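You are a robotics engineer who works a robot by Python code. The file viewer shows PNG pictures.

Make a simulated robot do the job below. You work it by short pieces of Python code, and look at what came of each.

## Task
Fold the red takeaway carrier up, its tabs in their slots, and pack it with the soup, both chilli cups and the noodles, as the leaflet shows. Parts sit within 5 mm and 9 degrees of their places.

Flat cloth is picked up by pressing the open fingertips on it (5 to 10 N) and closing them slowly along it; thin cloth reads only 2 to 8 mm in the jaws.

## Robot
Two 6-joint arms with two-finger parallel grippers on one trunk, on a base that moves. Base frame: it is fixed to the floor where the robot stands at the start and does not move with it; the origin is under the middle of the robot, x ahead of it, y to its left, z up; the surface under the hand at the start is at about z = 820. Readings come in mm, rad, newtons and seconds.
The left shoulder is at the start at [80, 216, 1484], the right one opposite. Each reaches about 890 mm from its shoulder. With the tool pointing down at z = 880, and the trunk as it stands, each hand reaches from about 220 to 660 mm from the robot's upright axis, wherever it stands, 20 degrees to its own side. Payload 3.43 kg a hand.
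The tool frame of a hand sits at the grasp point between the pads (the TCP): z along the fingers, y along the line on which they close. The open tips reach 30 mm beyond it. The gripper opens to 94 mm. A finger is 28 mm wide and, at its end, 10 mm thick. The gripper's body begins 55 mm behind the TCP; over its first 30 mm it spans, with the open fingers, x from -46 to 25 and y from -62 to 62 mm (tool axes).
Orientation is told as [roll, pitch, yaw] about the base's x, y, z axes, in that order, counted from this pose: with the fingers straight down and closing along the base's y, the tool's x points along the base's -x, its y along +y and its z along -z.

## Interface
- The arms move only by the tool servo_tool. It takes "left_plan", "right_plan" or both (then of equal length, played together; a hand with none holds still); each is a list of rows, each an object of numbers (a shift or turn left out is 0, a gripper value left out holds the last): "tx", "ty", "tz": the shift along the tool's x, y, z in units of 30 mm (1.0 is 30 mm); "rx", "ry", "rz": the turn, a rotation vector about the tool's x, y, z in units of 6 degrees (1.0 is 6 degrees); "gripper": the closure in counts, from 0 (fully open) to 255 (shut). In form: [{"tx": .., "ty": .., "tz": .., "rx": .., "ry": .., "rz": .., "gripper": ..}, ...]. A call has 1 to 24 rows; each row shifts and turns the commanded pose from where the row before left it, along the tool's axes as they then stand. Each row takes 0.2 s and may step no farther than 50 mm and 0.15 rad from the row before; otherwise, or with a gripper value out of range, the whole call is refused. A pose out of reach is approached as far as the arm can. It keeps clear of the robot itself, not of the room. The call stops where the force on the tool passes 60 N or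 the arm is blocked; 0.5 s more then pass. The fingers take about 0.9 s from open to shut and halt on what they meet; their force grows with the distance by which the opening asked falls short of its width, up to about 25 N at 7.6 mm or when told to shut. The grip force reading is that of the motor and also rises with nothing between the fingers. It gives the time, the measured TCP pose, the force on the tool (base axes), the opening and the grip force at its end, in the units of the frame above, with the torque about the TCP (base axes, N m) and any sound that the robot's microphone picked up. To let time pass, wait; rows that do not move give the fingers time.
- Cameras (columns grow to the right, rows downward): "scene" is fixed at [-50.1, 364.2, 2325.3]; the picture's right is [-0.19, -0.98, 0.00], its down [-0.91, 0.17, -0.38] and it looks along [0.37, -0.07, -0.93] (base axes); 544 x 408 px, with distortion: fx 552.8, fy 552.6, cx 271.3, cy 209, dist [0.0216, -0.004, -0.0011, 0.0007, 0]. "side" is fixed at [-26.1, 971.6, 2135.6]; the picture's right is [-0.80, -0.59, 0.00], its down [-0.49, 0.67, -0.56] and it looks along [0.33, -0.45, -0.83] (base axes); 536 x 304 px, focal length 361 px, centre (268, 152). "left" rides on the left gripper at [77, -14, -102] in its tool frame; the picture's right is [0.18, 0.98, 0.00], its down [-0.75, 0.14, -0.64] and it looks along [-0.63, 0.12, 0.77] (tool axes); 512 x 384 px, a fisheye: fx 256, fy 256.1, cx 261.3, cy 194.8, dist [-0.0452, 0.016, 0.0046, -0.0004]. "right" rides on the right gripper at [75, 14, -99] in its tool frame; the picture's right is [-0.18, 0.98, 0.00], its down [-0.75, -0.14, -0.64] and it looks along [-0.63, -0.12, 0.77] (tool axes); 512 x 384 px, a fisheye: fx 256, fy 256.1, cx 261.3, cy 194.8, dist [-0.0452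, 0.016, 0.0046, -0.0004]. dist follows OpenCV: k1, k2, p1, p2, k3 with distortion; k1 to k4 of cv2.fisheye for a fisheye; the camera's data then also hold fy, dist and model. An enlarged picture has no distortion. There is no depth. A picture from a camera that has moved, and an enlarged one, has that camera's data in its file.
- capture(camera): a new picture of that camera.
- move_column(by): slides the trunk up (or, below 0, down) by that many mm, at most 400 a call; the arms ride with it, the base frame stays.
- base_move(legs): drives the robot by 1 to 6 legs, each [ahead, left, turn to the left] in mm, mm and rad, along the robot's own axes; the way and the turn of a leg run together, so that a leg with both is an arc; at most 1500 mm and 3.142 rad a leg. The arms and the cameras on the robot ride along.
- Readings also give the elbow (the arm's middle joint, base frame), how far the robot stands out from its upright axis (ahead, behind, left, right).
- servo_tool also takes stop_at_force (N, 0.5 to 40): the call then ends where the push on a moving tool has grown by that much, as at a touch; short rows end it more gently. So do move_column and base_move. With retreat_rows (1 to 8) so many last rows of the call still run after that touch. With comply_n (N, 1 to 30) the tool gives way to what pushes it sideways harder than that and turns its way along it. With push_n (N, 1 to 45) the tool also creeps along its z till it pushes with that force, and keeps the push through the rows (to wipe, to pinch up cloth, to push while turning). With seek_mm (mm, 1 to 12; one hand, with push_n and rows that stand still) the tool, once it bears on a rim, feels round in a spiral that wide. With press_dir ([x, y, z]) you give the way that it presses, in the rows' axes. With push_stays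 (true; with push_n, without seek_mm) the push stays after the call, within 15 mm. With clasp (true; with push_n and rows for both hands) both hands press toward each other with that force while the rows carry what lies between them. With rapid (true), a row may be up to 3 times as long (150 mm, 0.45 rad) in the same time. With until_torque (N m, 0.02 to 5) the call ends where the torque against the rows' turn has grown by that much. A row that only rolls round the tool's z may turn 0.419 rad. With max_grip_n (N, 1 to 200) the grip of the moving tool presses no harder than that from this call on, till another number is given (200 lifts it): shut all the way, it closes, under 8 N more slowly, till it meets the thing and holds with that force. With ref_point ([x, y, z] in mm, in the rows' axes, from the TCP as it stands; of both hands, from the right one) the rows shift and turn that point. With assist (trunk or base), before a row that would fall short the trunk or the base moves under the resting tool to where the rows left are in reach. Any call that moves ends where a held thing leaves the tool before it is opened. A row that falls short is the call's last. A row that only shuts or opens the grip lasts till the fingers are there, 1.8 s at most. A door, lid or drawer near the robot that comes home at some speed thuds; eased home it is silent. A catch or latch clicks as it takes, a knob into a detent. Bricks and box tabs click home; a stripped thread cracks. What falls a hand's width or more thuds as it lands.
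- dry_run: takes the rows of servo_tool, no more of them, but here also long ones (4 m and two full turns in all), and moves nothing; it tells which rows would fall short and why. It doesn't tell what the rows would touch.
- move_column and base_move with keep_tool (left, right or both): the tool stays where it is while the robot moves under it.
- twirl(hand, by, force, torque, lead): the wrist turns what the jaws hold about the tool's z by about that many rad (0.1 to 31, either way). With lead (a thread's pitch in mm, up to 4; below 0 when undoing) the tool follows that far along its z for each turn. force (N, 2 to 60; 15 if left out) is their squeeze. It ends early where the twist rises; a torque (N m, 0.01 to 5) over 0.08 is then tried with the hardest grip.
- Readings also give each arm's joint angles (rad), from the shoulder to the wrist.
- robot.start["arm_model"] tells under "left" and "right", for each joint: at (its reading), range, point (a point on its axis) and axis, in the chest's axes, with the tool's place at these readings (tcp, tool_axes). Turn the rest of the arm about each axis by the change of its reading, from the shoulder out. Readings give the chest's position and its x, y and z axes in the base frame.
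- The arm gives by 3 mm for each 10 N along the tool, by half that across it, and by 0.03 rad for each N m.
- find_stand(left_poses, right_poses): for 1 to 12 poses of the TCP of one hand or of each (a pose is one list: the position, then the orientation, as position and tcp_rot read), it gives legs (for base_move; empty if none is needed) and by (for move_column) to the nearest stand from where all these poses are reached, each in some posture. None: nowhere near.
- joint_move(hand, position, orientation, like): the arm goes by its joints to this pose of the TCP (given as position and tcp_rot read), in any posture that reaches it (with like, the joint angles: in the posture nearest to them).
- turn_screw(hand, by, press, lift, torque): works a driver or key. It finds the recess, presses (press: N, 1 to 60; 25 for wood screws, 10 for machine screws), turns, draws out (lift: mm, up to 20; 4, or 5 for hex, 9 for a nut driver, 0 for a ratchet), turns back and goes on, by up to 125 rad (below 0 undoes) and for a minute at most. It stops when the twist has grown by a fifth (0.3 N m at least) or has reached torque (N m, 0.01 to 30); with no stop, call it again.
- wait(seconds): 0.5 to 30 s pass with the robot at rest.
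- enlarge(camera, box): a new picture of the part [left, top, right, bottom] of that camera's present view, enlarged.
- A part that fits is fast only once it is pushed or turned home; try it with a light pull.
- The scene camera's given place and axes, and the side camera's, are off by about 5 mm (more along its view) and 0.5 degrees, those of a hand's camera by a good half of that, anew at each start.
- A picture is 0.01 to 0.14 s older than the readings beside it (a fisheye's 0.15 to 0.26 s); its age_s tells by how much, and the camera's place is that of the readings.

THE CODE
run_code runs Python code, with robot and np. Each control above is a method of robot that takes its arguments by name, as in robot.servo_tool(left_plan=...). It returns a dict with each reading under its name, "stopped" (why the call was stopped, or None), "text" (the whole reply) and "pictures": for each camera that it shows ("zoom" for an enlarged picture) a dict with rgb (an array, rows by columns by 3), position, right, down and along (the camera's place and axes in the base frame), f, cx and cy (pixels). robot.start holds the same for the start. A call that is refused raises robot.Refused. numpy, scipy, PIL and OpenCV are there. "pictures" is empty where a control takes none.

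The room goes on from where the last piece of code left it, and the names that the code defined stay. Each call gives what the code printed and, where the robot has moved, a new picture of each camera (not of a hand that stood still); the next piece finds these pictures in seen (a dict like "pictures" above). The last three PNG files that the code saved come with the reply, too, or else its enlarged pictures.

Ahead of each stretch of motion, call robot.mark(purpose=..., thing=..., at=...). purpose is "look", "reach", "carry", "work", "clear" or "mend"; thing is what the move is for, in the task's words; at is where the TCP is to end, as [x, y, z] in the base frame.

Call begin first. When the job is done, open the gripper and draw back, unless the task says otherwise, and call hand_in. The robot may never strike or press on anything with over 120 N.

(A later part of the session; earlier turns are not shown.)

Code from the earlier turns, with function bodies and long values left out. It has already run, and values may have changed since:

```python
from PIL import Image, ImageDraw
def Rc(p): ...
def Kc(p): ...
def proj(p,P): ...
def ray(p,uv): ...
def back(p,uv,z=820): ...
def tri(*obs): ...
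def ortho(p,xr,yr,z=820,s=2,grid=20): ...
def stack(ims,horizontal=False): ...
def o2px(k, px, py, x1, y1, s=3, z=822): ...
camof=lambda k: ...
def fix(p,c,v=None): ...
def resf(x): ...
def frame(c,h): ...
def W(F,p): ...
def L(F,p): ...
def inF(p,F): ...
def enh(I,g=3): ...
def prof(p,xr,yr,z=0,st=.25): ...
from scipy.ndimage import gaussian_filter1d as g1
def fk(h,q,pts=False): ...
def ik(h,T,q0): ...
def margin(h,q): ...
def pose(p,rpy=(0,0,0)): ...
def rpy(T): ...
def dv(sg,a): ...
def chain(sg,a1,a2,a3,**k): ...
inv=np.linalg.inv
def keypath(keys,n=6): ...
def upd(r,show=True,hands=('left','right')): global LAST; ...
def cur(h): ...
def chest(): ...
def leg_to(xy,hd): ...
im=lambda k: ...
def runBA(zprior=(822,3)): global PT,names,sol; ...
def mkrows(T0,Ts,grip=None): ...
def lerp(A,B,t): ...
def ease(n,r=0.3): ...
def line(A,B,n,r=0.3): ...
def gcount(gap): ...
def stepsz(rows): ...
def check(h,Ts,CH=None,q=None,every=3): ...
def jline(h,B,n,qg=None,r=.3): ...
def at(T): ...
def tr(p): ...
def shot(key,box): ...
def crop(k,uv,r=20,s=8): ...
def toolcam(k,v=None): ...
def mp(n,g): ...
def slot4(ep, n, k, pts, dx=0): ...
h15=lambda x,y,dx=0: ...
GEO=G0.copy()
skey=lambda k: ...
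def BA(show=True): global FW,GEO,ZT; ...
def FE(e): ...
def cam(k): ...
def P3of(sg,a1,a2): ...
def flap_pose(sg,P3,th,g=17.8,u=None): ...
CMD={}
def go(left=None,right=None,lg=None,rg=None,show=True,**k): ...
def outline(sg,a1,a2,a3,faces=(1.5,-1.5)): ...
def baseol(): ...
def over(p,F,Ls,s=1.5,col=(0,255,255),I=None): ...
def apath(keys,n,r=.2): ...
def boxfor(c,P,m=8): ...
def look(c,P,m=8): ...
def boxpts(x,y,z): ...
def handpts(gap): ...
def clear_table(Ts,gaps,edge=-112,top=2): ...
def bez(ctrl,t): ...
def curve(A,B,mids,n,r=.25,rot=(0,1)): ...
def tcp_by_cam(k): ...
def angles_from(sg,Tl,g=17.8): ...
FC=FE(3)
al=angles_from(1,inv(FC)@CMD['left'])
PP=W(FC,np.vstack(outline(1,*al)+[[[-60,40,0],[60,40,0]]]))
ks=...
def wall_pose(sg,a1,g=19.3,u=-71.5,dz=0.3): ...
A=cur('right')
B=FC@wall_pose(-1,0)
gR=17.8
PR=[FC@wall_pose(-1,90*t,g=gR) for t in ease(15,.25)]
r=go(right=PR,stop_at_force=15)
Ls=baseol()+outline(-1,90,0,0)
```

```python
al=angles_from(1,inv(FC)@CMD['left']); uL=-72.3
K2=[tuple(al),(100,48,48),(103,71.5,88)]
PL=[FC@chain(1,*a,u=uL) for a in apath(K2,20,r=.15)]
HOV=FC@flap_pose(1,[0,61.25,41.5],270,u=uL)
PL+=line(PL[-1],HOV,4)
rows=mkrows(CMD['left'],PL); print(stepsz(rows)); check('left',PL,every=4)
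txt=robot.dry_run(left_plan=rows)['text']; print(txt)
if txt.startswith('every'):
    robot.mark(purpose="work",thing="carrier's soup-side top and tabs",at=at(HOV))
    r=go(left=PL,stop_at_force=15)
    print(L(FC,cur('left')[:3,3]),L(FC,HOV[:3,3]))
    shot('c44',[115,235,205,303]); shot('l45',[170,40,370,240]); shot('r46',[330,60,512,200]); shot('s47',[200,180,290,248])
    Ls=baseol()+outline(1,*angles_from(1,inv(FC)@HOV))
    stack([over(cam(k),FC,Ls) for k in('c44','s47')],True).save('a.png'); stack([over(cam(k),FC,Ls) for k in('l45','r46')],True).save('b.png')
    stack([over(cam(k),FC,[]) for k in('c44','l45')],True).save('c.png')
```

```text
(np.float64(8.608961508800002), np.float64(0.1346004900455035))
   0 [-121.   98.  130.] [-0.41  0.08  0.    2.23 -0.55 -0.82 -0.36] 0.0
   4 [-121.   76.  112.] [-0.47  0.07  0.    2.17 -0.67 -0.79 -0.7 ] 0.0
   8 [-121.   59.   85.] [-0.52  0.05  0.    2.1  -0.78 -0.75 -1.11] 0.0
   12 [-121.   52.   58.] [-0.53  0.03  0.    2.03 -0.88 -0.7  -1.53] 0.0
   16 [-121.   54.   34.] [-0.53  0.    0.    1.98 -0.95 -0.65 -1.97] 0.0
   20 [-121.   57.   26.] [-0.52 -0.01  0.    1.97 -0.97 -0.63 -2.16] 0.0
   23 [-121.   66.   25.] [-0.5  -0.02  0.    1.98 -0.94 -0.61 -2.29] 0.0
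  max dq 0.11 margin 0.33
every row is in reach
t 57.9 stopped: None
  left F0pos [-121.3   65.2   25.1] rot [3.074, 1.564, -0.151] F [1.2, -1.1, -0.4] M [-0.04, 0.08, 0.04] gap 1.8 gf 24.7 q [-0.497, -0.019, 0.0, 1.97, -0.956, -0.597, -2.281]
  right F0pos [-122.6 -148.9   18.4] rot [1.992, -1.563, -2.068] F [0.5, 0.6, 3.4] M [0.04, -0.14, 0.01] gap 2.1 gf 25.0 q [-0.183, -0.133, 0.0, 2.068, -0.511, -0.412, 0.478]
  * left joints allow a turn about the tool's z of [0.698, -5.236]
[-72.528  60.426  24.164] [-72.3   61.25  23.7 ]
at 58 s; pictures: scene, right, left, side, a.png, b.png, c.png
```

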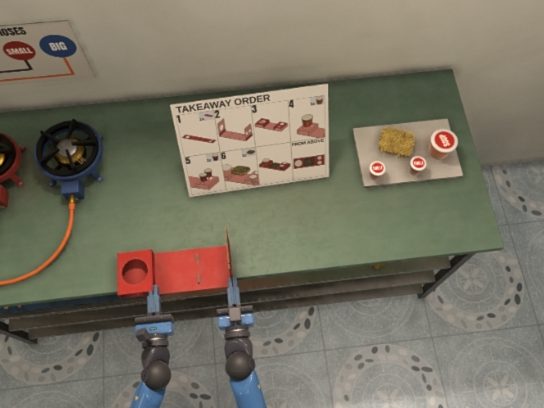

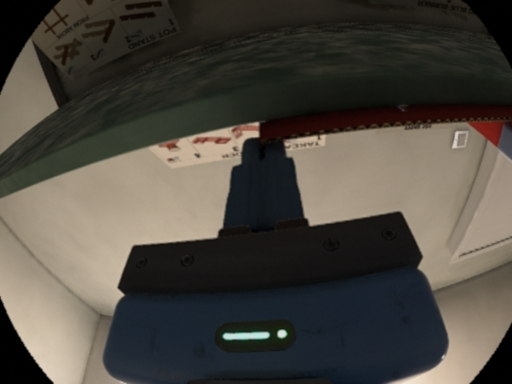

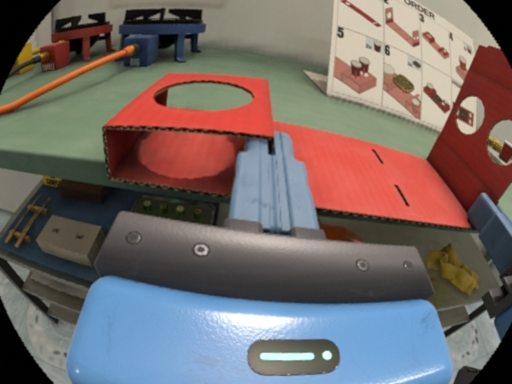

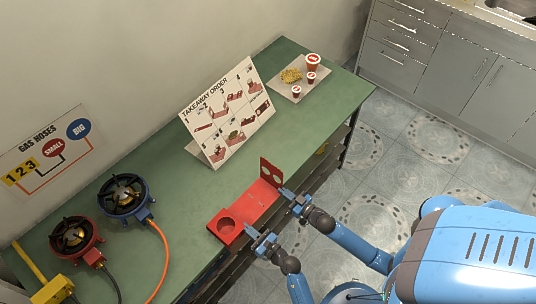

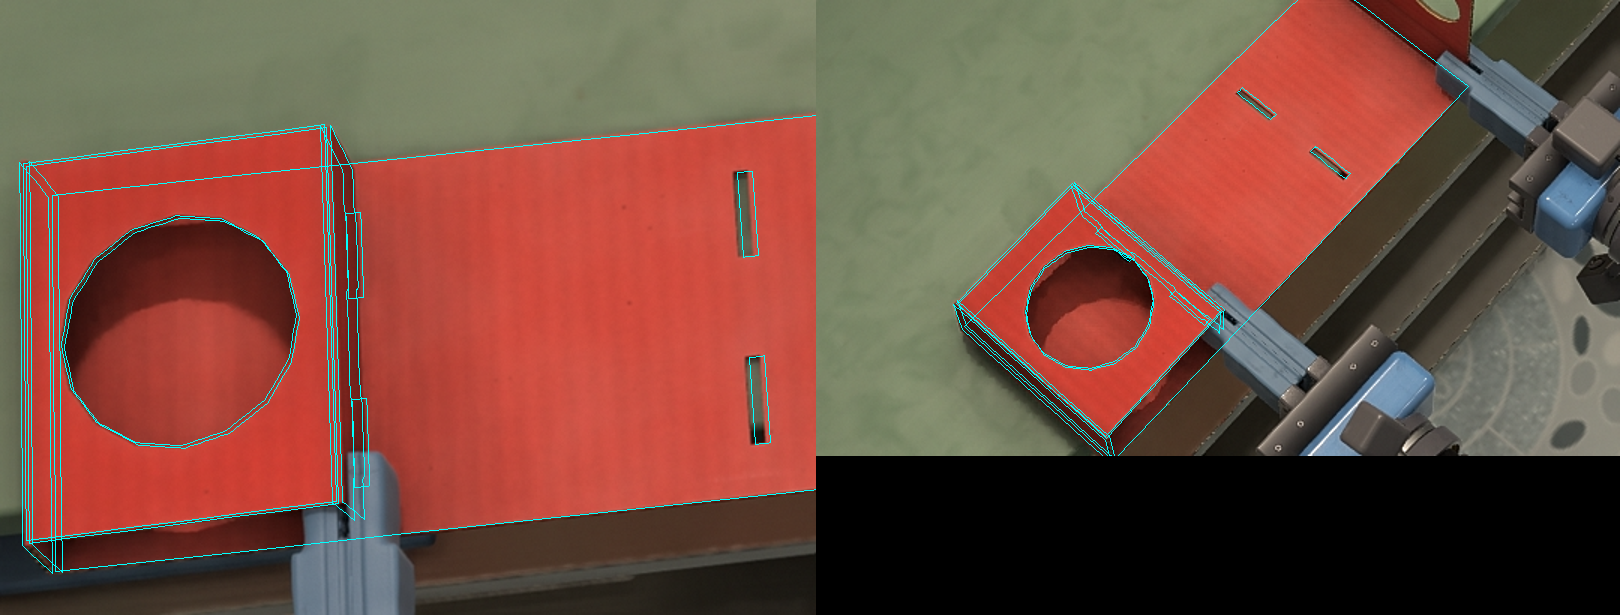

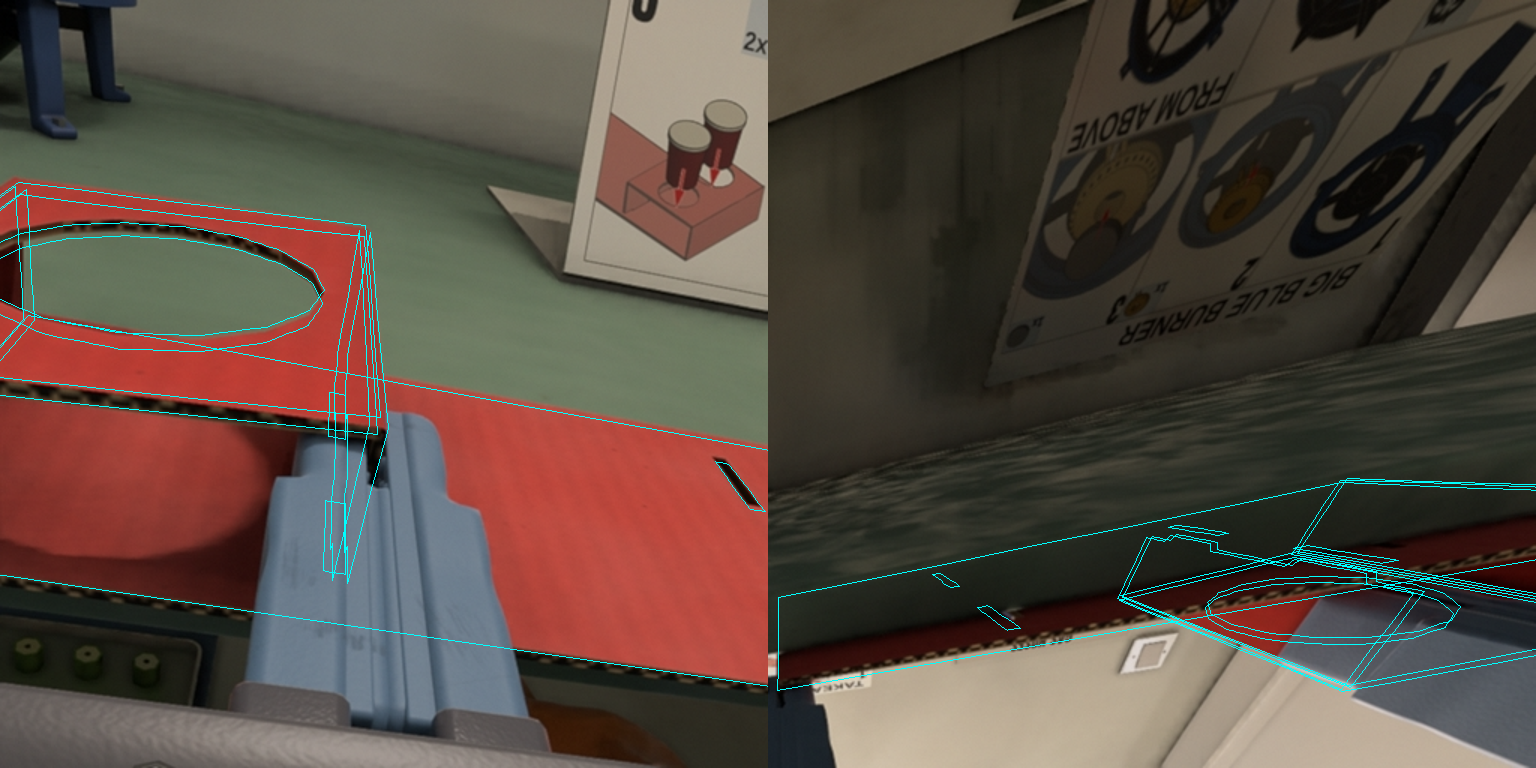

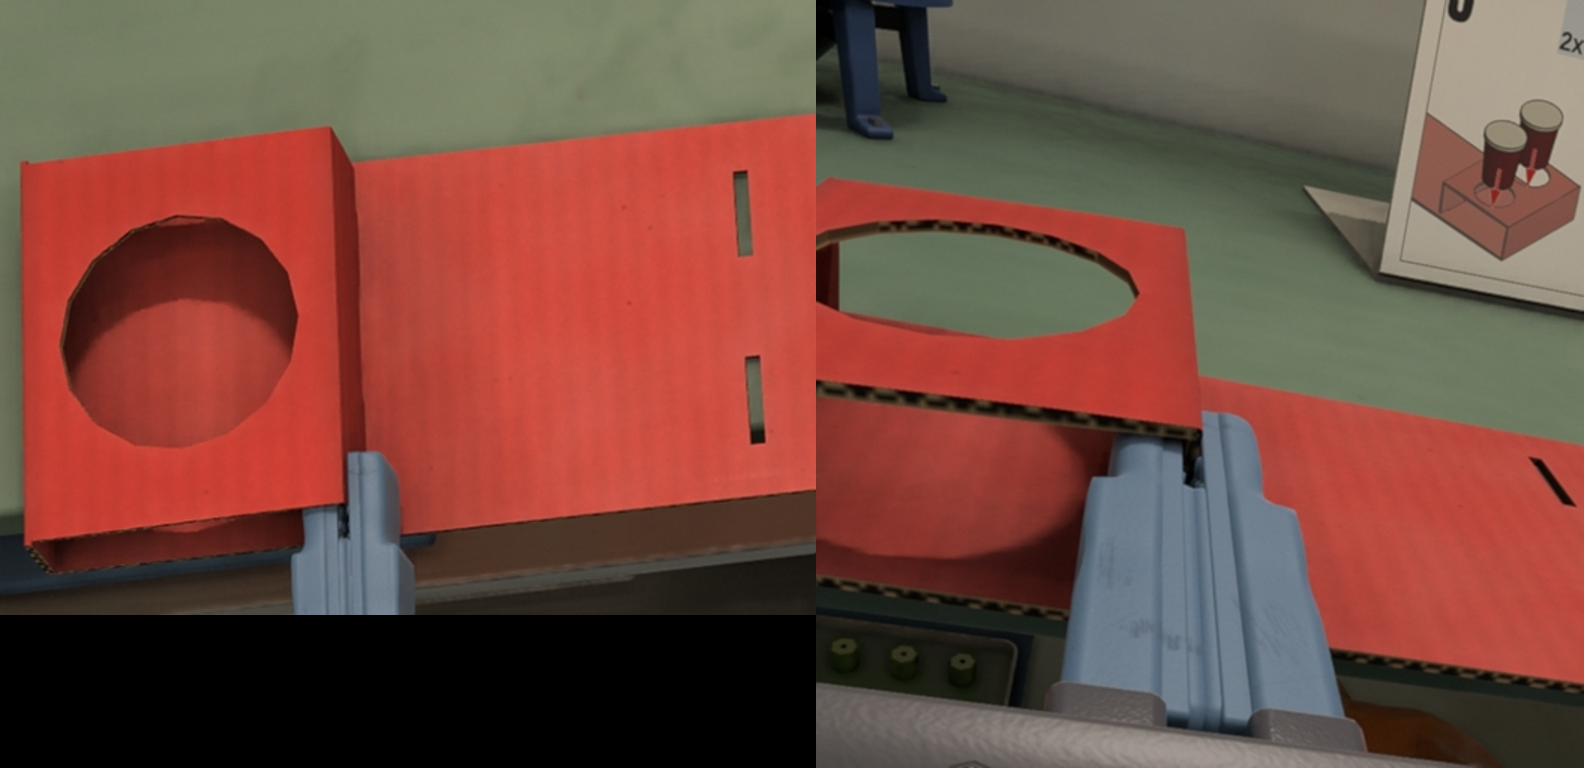

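```python
shot('c48',[135,245,205,298])
p=inF(cam('c48'),FC)
ortho(p,(-65,70),(-75,85),z=0,s=8,grid=10).save('a.png')
def slotfit(p,name,z=0):
    c=mp(name,GEO); ys,a=prof(p,(c[0]-6,c[0]+8),(c[1]-8,c[1]+8),z=z,st=.1); d=np.gradient(g1(a[:,0],2)); return ys[np.argmin(d)].round(2),ys[np.argmax(d)].round(2),((ys[np.argmin(d)]+ys[np.argmax(d)])/2-c[1]).round(2)
for k in('c44','c48','s47','l45'): print(k,slotfit(inF(cam(k),FC),'slotRF'),slotfit(inF(cam(k),FC),'slotRN'))
for xr,z in(((22,38),4),((-10,10),7),((-10,40),43)):
    ys,a=prof(p,xr,(54,68),z=z,st=.5); print(z,dict(zip(ys.tolist(),a[:,0].round().astype(int).tolist())))
```

```text
c44 (np.float64(-61.95), np.float64(-57.15), np.float64(1.7)) (np.float64(-62.05), np.float64(-57.25), np.float64(1.6))
c48 (np.float64(-62.05), np.float64(-57.35), np.float64(1.55)) (np.float64(-62.25), np.float64(-57.45), np.float64(1.4))
s47 (np.float64(-62.35), np.float64(-57.75), np.float64(1.2)) (np.float64(-62.25), np.float64(-57.65), np.float64(1.3))
l45 (np.float64(-63.35), np.float64(-59.25), np.float64(-0.05)) (np.float64(-69.25), np.float64(-69.25), np.float64(-8.0))
4 {54.0: 170, 54.5: 168, 55.0: 166, 55.5: 164, 56.0: 164, 56.5: 165, 57.0: 165, 57.5: 164, 58.0: 161, 58.5: 160, 59.0: 143, 59.5: 105, 60.0: 100, 60.5: 103, 61.0: 105, 61.5: 108, 62.0: 110, 62.5: 111, 63.0: 115, 63.5: 116, 64.0: 117, 64.5: 120, 65.0: 122, 65.5: 121, 66.0: 124, 66.5: 143, 67.0: 167, 67.5: 178}
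7 {54.0: 177, 54.5: 176, 55.0: 175, 55.5: 173, 56.0: 171, 56.5: 170, 57.0: 170, 57.5: 169, 58.0: 167, 58.5: 163, 59.0: 140, 59.5: 107, 60.0: 104, 60.5: 106, 61.0: 110, 61.5: 112, 62.0: 114, 62.5: 117, 63.0: 117, 63.5: 119, 64.0: 122, 64.5: 122, 65.0: 119, 65.5: 127, 66.0: 151, 66.5: 174, 67.0: 180, 67.5: 181}
43 {54.0: 107, 54.5: 110, 55.0: 111, 55.5: 113, 56.0: 115, 56.5: 116, 57.0: 118, 57.5: 121, 58.0: 121, 58.5: 120, 59.0: 129, 59.5: 154, 60.0: 175, 60.5: 179, 61.0: 180, 61.5: 182, 62.0: 183, 62.5: 185, 63.0: 187, 63.5: 188, 64.0: 189, 64.5: 190, 65.0: 191, 65.5: 191, 66.0: 192, 66.5: 194, 67.0: 195, 67.5: 196}
at 58 s; pictures: a.png
```

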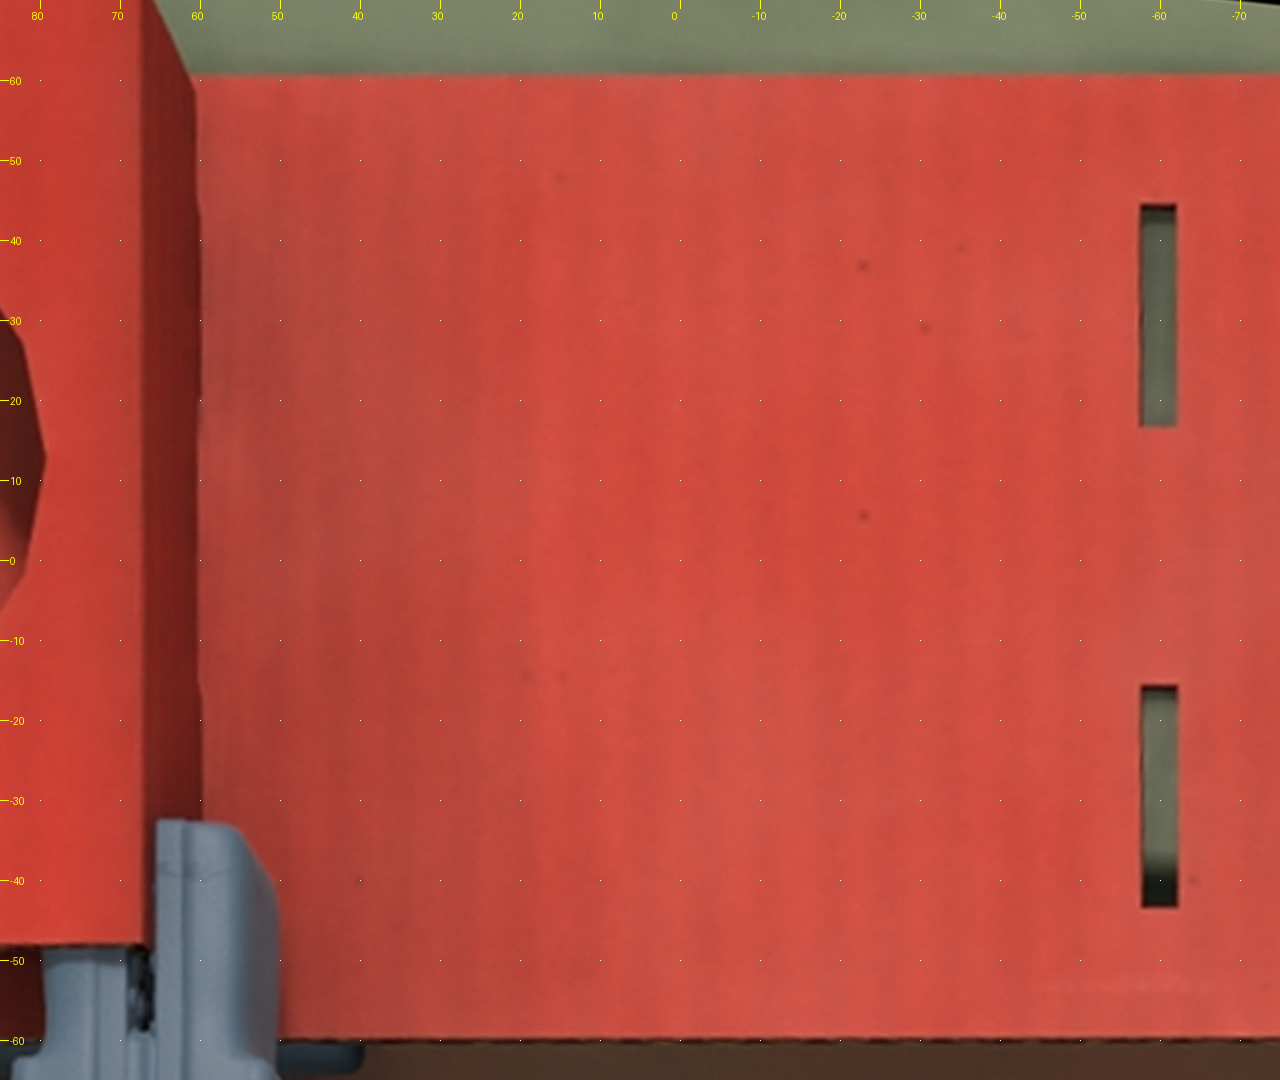

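```python
H2=FC@flap_pose(1,[0,63.6,40.5],270,u=uL); IN=FC@flap_pose(1,[0,63.6,31.5],270,u=uL)
robot.mark(purpose="work",thing="carrier's soup-side tabs into slots",at=at(IN))
r=go(left=line(HOV,H2,2)+line(H2,IN,8,.01),stop_at_force=14)
print(r['text'][:300])
print(L(FC,cur('left')[:3,3]),L(FC,IN[:3,3]))
shot('c49',[115,235,205,303]); shot('l50',[90,40,330,240])
p=inF(cam('c49'),FC); print(slotfit(p,'slotRF'),slotfit(p,'slotRN'))
ortho(p,(-65,80),(-75,170),z=0,s=5,grid=10).save('a.png'); over(cam('l50'),FC@tr([0,1.5,0]),baseol()+outline(1,90,90,90),s=2).save('b.png')
```

```text
t 60.1 stopped: None
  left F0pos [-121.1   68.    18. ] rot [-2.372, 1.554, 0.688] F [-1.9, 0.9, 6.6] M [0.34, 0.15, 0.08] gap 1.8 gf 24.7 q [-0.49, -0.024, 0.0, 1.951, -0.986, -0.574, -2.255]
  right F0pos [-123.  -149.1   18.4] rot [2.395, -1.564, -2.471] F [0.5, 0.6, 1.1] M [0.06, -0.34, -0.07] gap 2.0 gf 24.5 q [-0.182, -0.133, 0.0, 2.066, -0.518, -0.408, 0.487]
  * left joints allow a turn about the tool's z of [0.698, -5.236]
  * heard click, click
time: 60.1
left_position: [345.2, 605.8, 839.3]
left_tcp_rot: [-2.372, 1.554, 0.688]
left_ft_force: [-1.9, 0.9, 6.6]
left_wrist_torque: [0.34, 0.15, 0.08]
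left_finger_gap: 1.8
left_gripper_force: 24.7
left_joint angles: [-0.49, -0.024, 0.0, 1.951, -0.986, -0.574, -2.255]
left_elbow: [-122.6, 785.6, 
[-72.35   63.248  17.064] [-72.3  63.6  13.7]
(np.float64(-62.35), np.float64(-57.55), np.float64(1.3)) (np.float64(-62.35), np.float64(-57.55), np.float64(1.3))
at 60 s; pictures: scene, right, left, side, a.png, b.png
```

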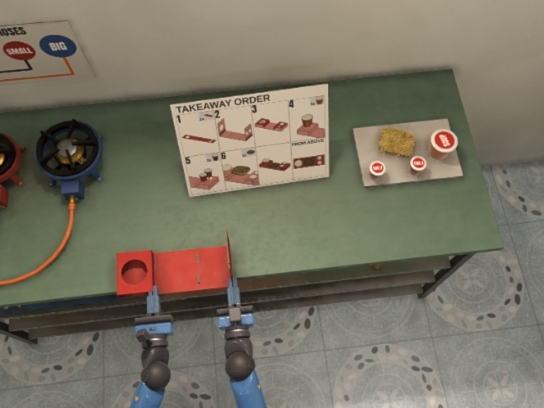

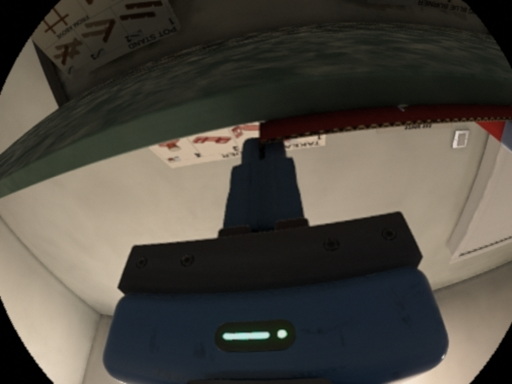

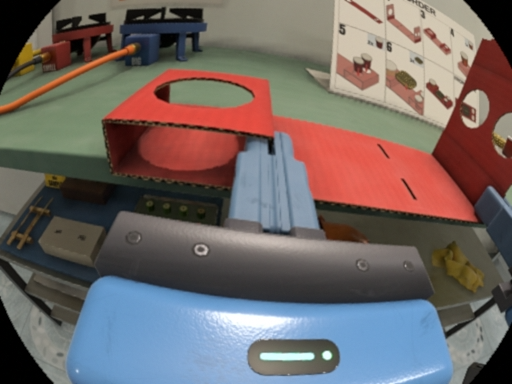

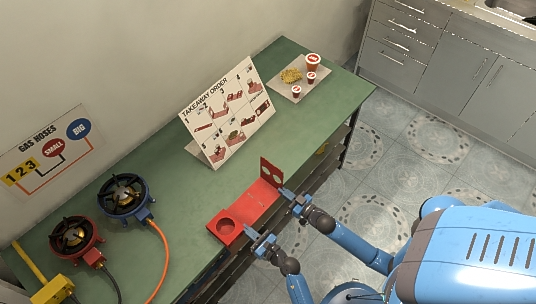

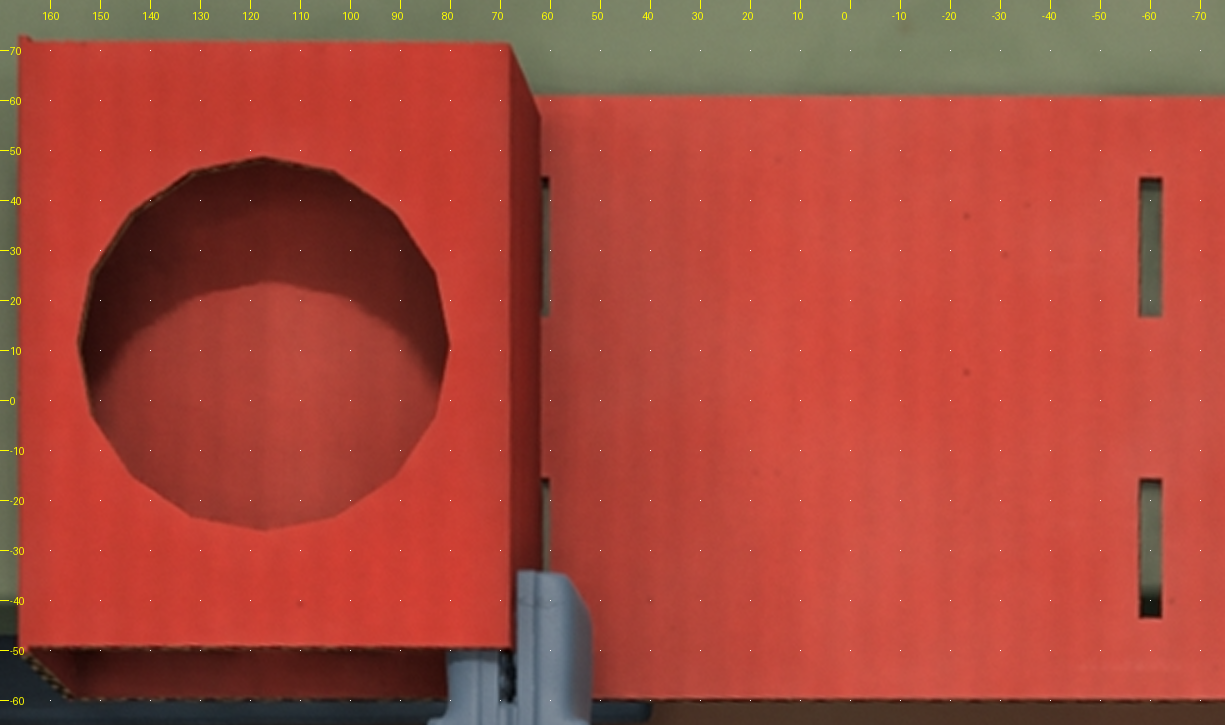

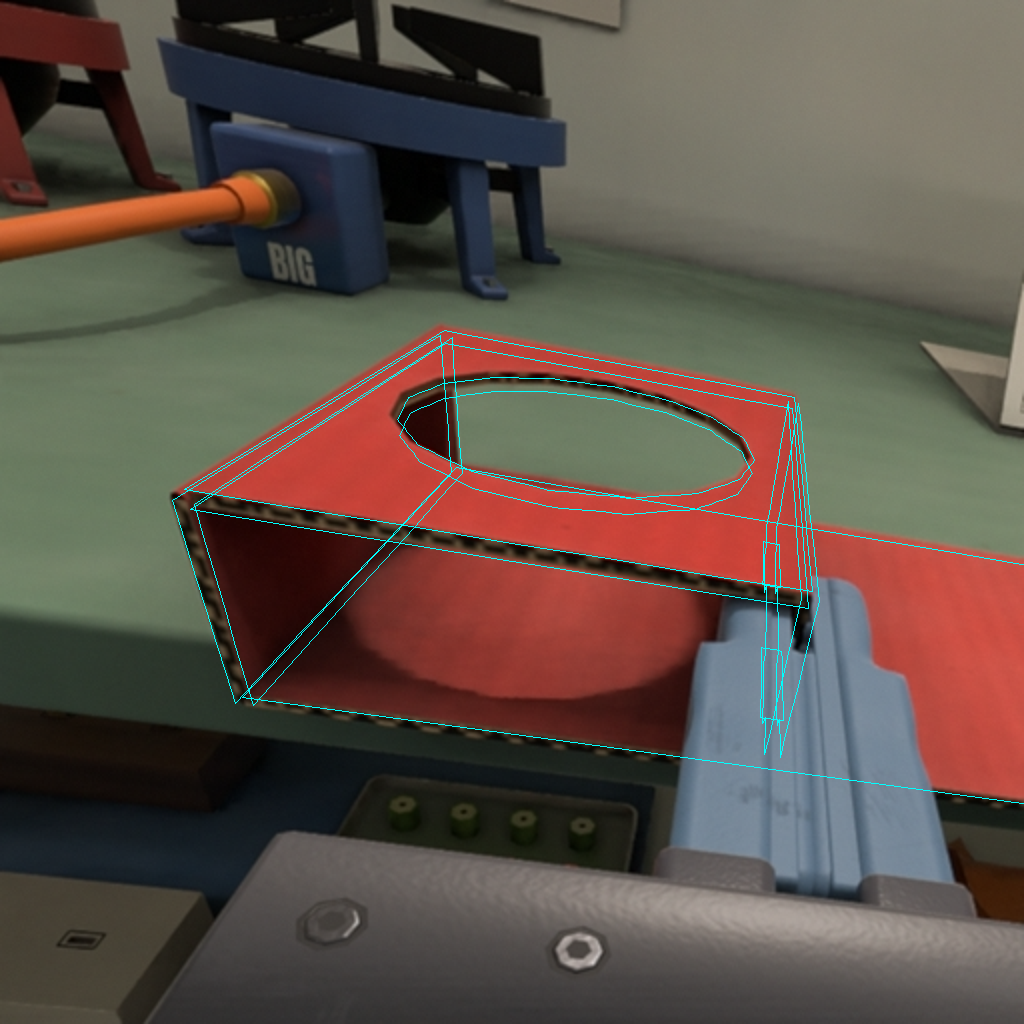

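```python
FC=FE(3)@tr([0,1.3,0.3])
UP=FC@flap_pose(1,[0,61.5,34.5+4],270,u=uL)
robot.mark(purpose="work",thing="carrier's soup-side tabs, light pull",at=at(UP))
r=go(left=line(CMD['left'],UP,3)+[UP,UP])
print(L(FC,cur('left')[:3,3]))
shot('l51',[90,40,330,240])
stack([im('l50'),im('l51')],True).resize((1536,768),Image.BICUBIC).save('a.png')
```

```text
t 61.3 stopped: None
  left F0pos [-121.1   67.4   21.6] rot [-2.876, 1.562, 0.185] F [0.6, 2.6, -0.8] M [0.04, 0.05, 0.05] gap 1.8 gf 25.1 q [-0.492, -0.023, 0.0, 1.965, -0.963, -0.59, -2.272]
  right F0pos [-123.3 -149.3   18.2] rot [1.477, -1.565, -1.559] F [-0.5, -0.6, 2.7] M [0.11, -0.12, -0.02] gap 2.0 gf 25.2 q [-0.182, -0.133, 0.0, 2.07, -0.51, -0.415, 0.478]
  * left_mean force [0.25, 2.64, -0.75]
  * right_mean force [-0.28, -1.26, 3.33]
  * left joints allow a turn about the tool's z of [0.698, -5.236]
[-72.302  61.35   20.364]
at 61 s; pictures: scene, right, left, side, a.png
```

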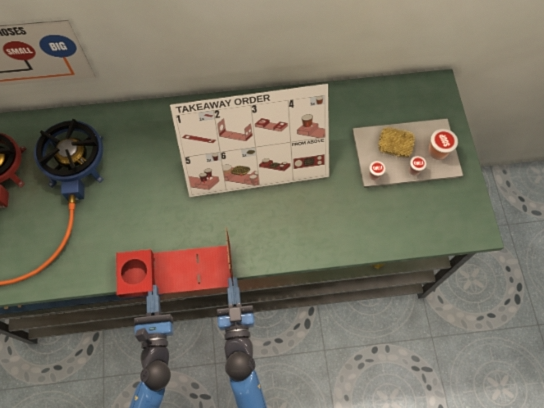

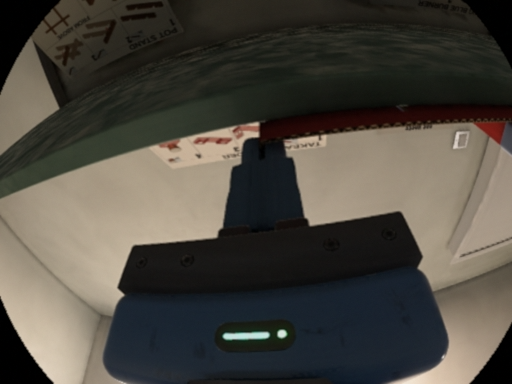

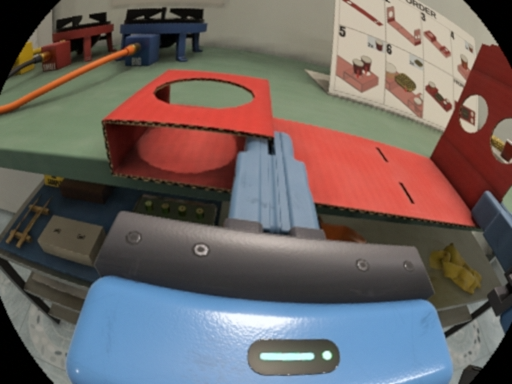

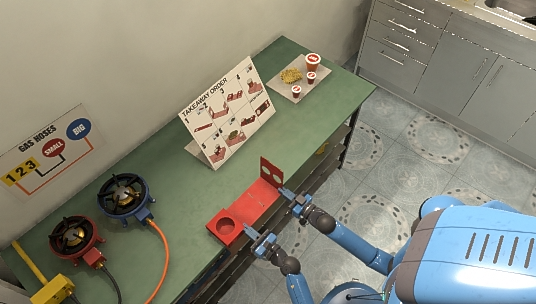

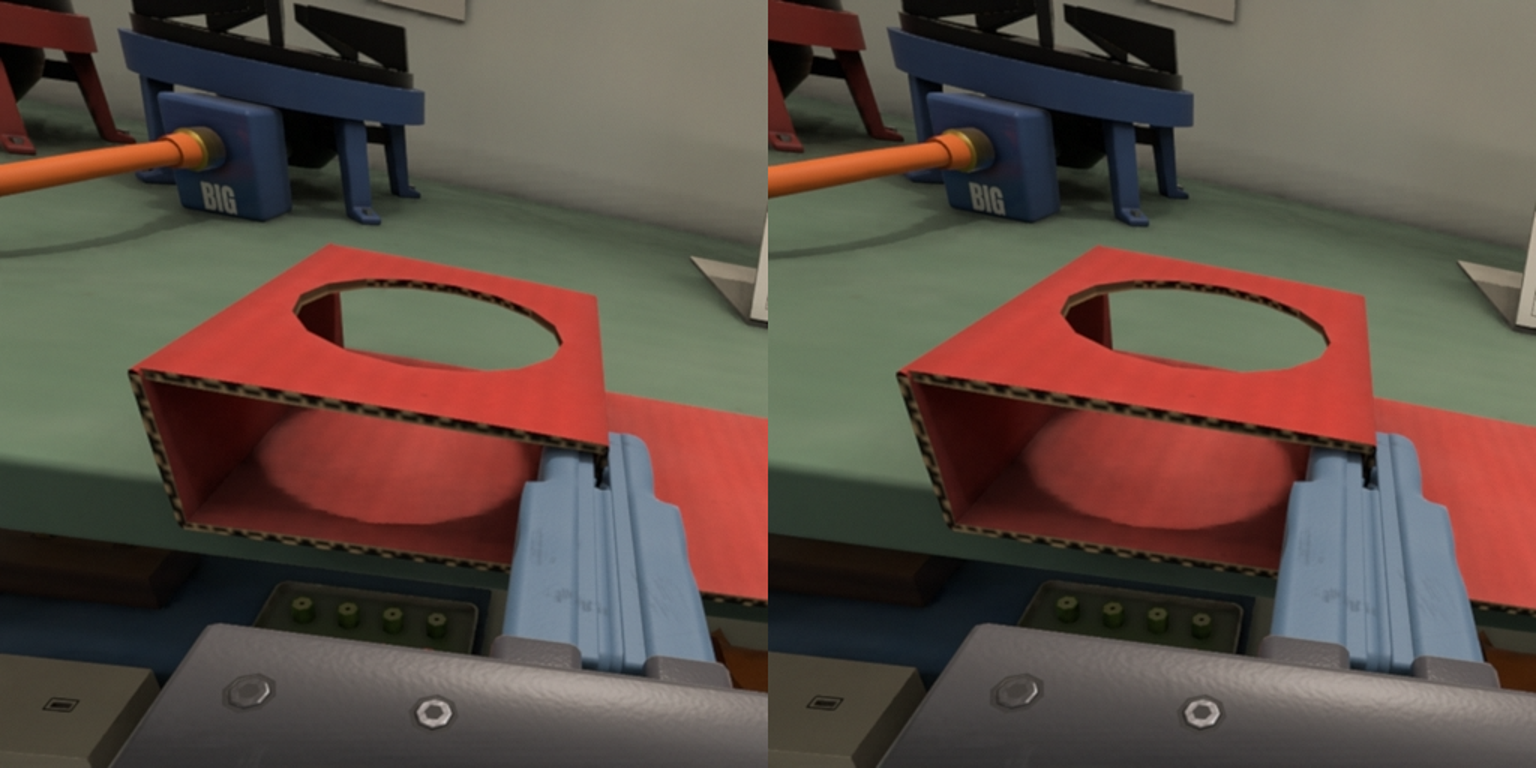

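```python
DN=FC@flap_pose(1,[0,62,34.8],270,u=uL)
robot.mark(purpose="clear",thing="carrier's soup-side flap",at=at(DN))
r=go(left=line(CMD['left'],DN,2)+[DN],lg=[None,None,gcount(17)])
def side_pose(u,v,z,up=True):
    T=np.eye(4); x=np.array([0,0,1. if up else -1.]); zz=np.array([1.,0,0]); T[:3,:3]=np.c_[x,np.cross(zz,x),zz]; T[:3,3]=[u,v,z]; return T
WL0=FC@side_pose(-97,155.5,17)
PL=curve(DN,WL0,[W(FC,[-112,61,17]),W(FC,[-106,56,17]),W(FC,[-104,150,17])],12)
print([L(FC,T[:3,3]).round(1).tolist() for T in PL]); check('left',PL,every=0)
if r['stopped'] is None and r['left_finger_gap']>14:
    robot.mark(purpose="reach",thing="carrier's left wall",at=at(FC@side_pose(-68,155.5,17)))
    r=go(left=PL)
    shot('l52',[215,60,445,240]); shot('c53',[115,235,205,303])
    Ls=baseol()+outline(1,90,90,90)
    stack([over(cam(k),FC,Ls) for k in('c53','l52')],True).save('a.png')
```

```text
t 63.0 stopped: None
  left F0pos [-119.7   68.9   19.1] rot [-1.091, 1.568, 1.968] F [-0.5, -1.1, 1.0] M [-0.01, -0.01, 0.02] gap 17.1 gf 0.0 q [-0.489, -0.024, 0.0, 1.962, -0.956, -0.588, -2.274]
  right F0pos [-123.2 -149.3   18.2] rot [1.44, -1.569, -1.52] F [-0.3, -0.4, 4.7] M [-0.03, -0.07, -0.03] gap 2.0 gf 25.1 q [-0.182, -0.133, 0.0, 2.07, -0.511, -0.415, 0.476]
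  * left joints allow a turn about the tool's z of [0.698, -5.236]
[[-74.5, 61.9, 17.0], [-81.1, 61.8, 17.0], [-92.1, 62.4, 17.0], [-101.8, 70.5, 17.0], [-104.1, 83.5, 17.0], [-104.4, 96.7, 17.0], [-103.8, 110.0, 17.0], [-102.9, 123.2, 17.0], [-101.5, 136.3, 17.0], [-99.8, 147.2, 17.0], [-98.1, 153.6, 17.0], [-97.0, 155.5, 17.0]]
   11 [-145.  162.   18.] [-0.24 -0.18  0.    2.11 -0.56 -0.42 -2.62] 0.0001
  max dq 0.08 margin 0.38
t 65.7 stopped: None
  left F0pos [-143.9  160.9   19.7] rot [-1.355, 1.57, 1.702] F [-0.9, -0.1, 0.3] M [0.02, 0.01, -0.02] gap 17.1 gf 0.1 q [-0.234, -0.178, 0.0, 2.115, -0.543, -0.424, -2.641]
  right F0pos [-123.2 -149.1   18.2] rot [1.477, -1.569, -1.555] F [-0.3, -0.2, 3.6] M [-0.01, -0.1, 0.0] gap 2.0 gf 25.0 q [-0.182, -0.133, 0.0, 2.07, -0.511, -0.415, 0.476]
  * left joints allow a turn about the tool's z of [0.349, -5.585]
at 66 s; pictures: scene, left, side, a.png
```

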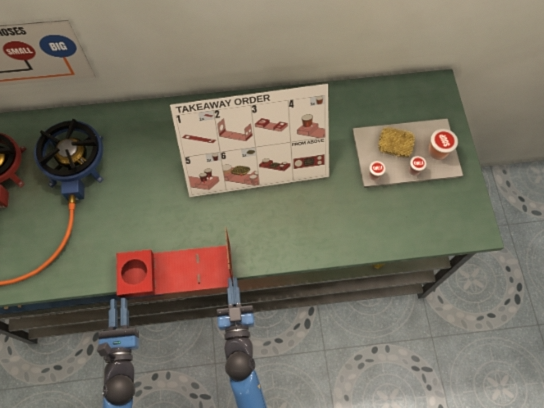

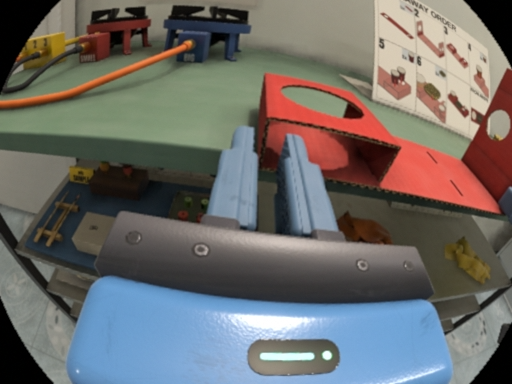

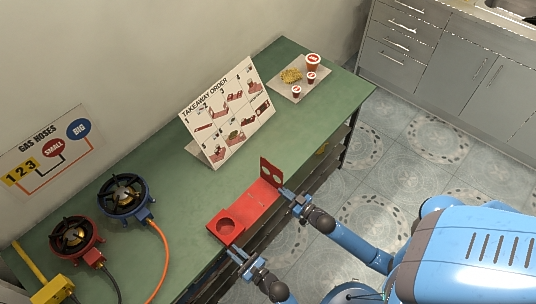

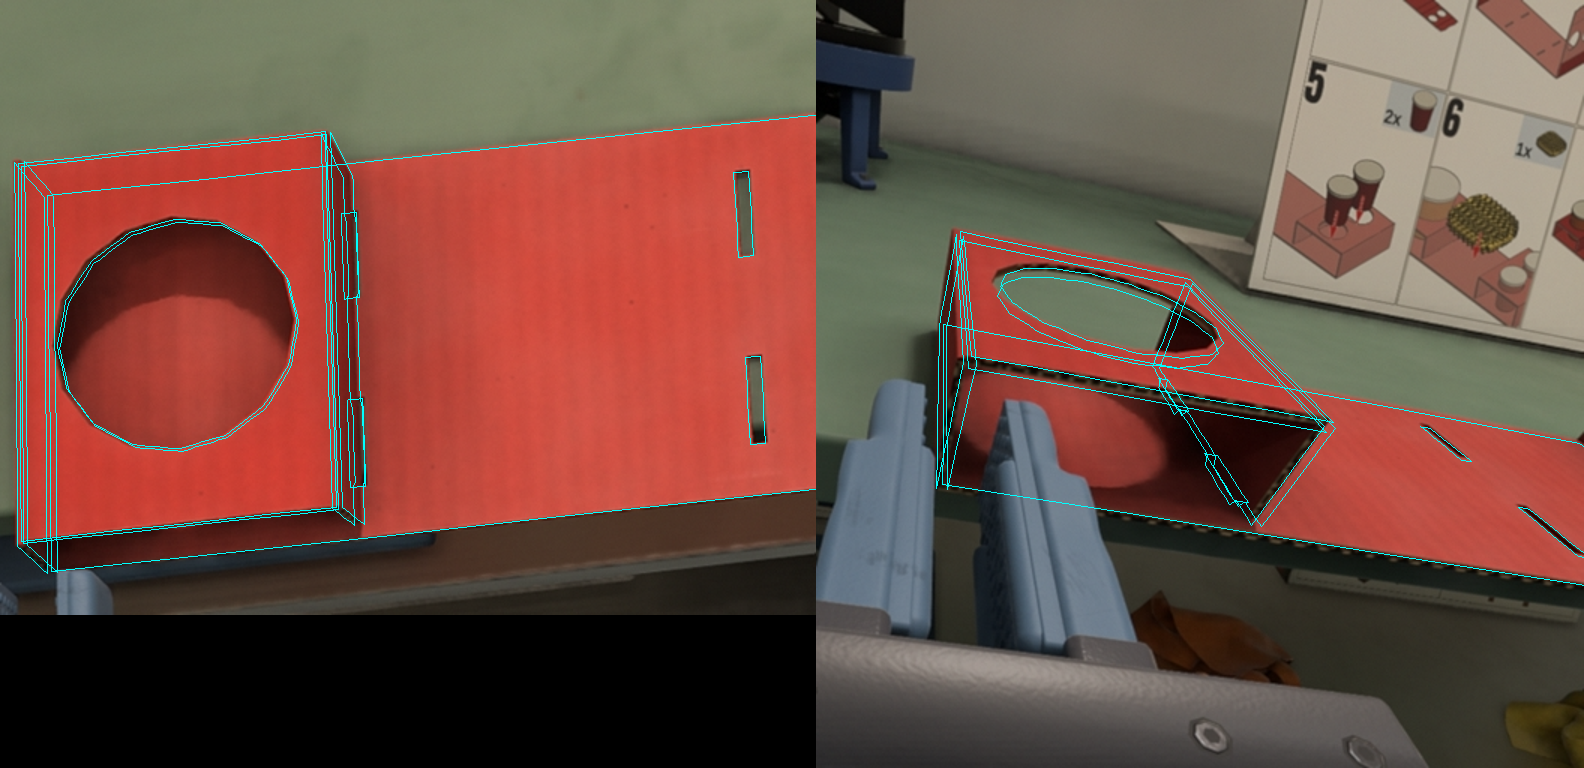

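```python
print(L(FC,tcp_by_cam('l52')[:3,3]),L(FC,cur('left')[:3,3]))
WL=FC@side_pose(-69,155.2,16.0)
r=go(left=line(CMD['left'],WL,6),stop_at_force=4)
if r['stopped'] is None:
    r=go(left=[WL,WL],lg=255)
    print(L(FC,cur('left')[:3,3]))
    if 1<r['left_finger_gap']<3.5:
        robot.mark(purpose="clear",thing="carrier's right wall",at=at(FC@side_pose(-100,-157,20,False)))
        A=CMD['right']; B=FC@side_pose(-100,-157,19,False)
        r=go(right=[A,A]+line(A,B,5),rg=gcount(26))
        shot('c54',[185,215,275,303]); shot('s55',[225,145,315,215]); shot('l56',[420,40,512,230])
        Ls=baseol()+outline(-1,90,0,0)
        stack([over(cam(k),FC,Ls) for k in('c54','s55')],True).save('a.png'); over(cam('l56'),FC,Ls).save('b.png')
```

```text
[-97.283 155.646  17.387] [-96.205 154.559  18.464]
t 67.3 stopped: None
  left F0pos [-115.   162.4   18.5] rot [-1.442, 1.57, 1.619] F [0.5, 0.4, -0.1] M [0.0, 0.01, 0.04] gap 17.1 gf 0.0 q [-0.211, -0.099, 0.0, 2.037, -0.497, -0.41, -2.681]
  right F0pos [-123.2 -149.    18.2] rot [1.471, -1.571, -1.549] F [-0.3, -0.2, 3.8] M [-0.01, -0.13, -0.04] gap 2.0 gf 24.9 q [-0.183, -0.133, 0.0, 2.07, -0.511, -0.415, 0.476]
  * left joints allow a turn about the tool's z of [0.349, -5.585]
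t 68.3 stopped: None
  left F0pos [-115.6  162.    16.6] rot [1.702, 1.568, -1.519] F [-0.4, -2.6, 0.0] M [-0.17, 0.01, -0.01] gap 2.2 gf 24.8 q [-0.213, -0.099, 0.0, 2.037, -0.499, -0.41, -2.672]
  right F0pos [-122.5 -148.3   18.1] rot [1.547, -1.567, -1.626] F [0.3, 2.5, 2.5] M [0.04, -0.1, -0.02] gap 2.0 gf 25.4 q [-0.183, -0.133, 0.0, 2.07, -0.51, -0.415, 0.476]
  * left_mean force [-0.29, -1.5, 0.11]
  * right_mean force [0.3, 1.17, 3.06]
  * left joints allow a turn about the tool's z of [0.349, -5.585]
[-67.93  155.987  15.364]
t 70.8 stopped: None
  left F0pos [-114.6  162.6   16.9] rot [1.505, 1.566, -1.717] F [-0.1, 1.3, -0.2] M [-0.25, 0.03, 0.02] gap 2.2 gf 25.6 q [-0.211, -0.099, 0.0, 2.037, -0.497, -0.41, -2.674]
  right F0pos [-153.3 -151.1   18.7] rot [1.525, -1.566, -1.601] F [0.0, -0.7, -0.4] M [0.02, -0.02, -0.01] gap 25.8 gf 0.0 q [-0.197, -0.213, 0.0, 2.15, -0.543, -0.421, 0.508]
  * right joints allow a turn about the tool's z of [2.443, -3.491]
at 71 s; pictures: scene, right, left, side, a.png, b.png
```

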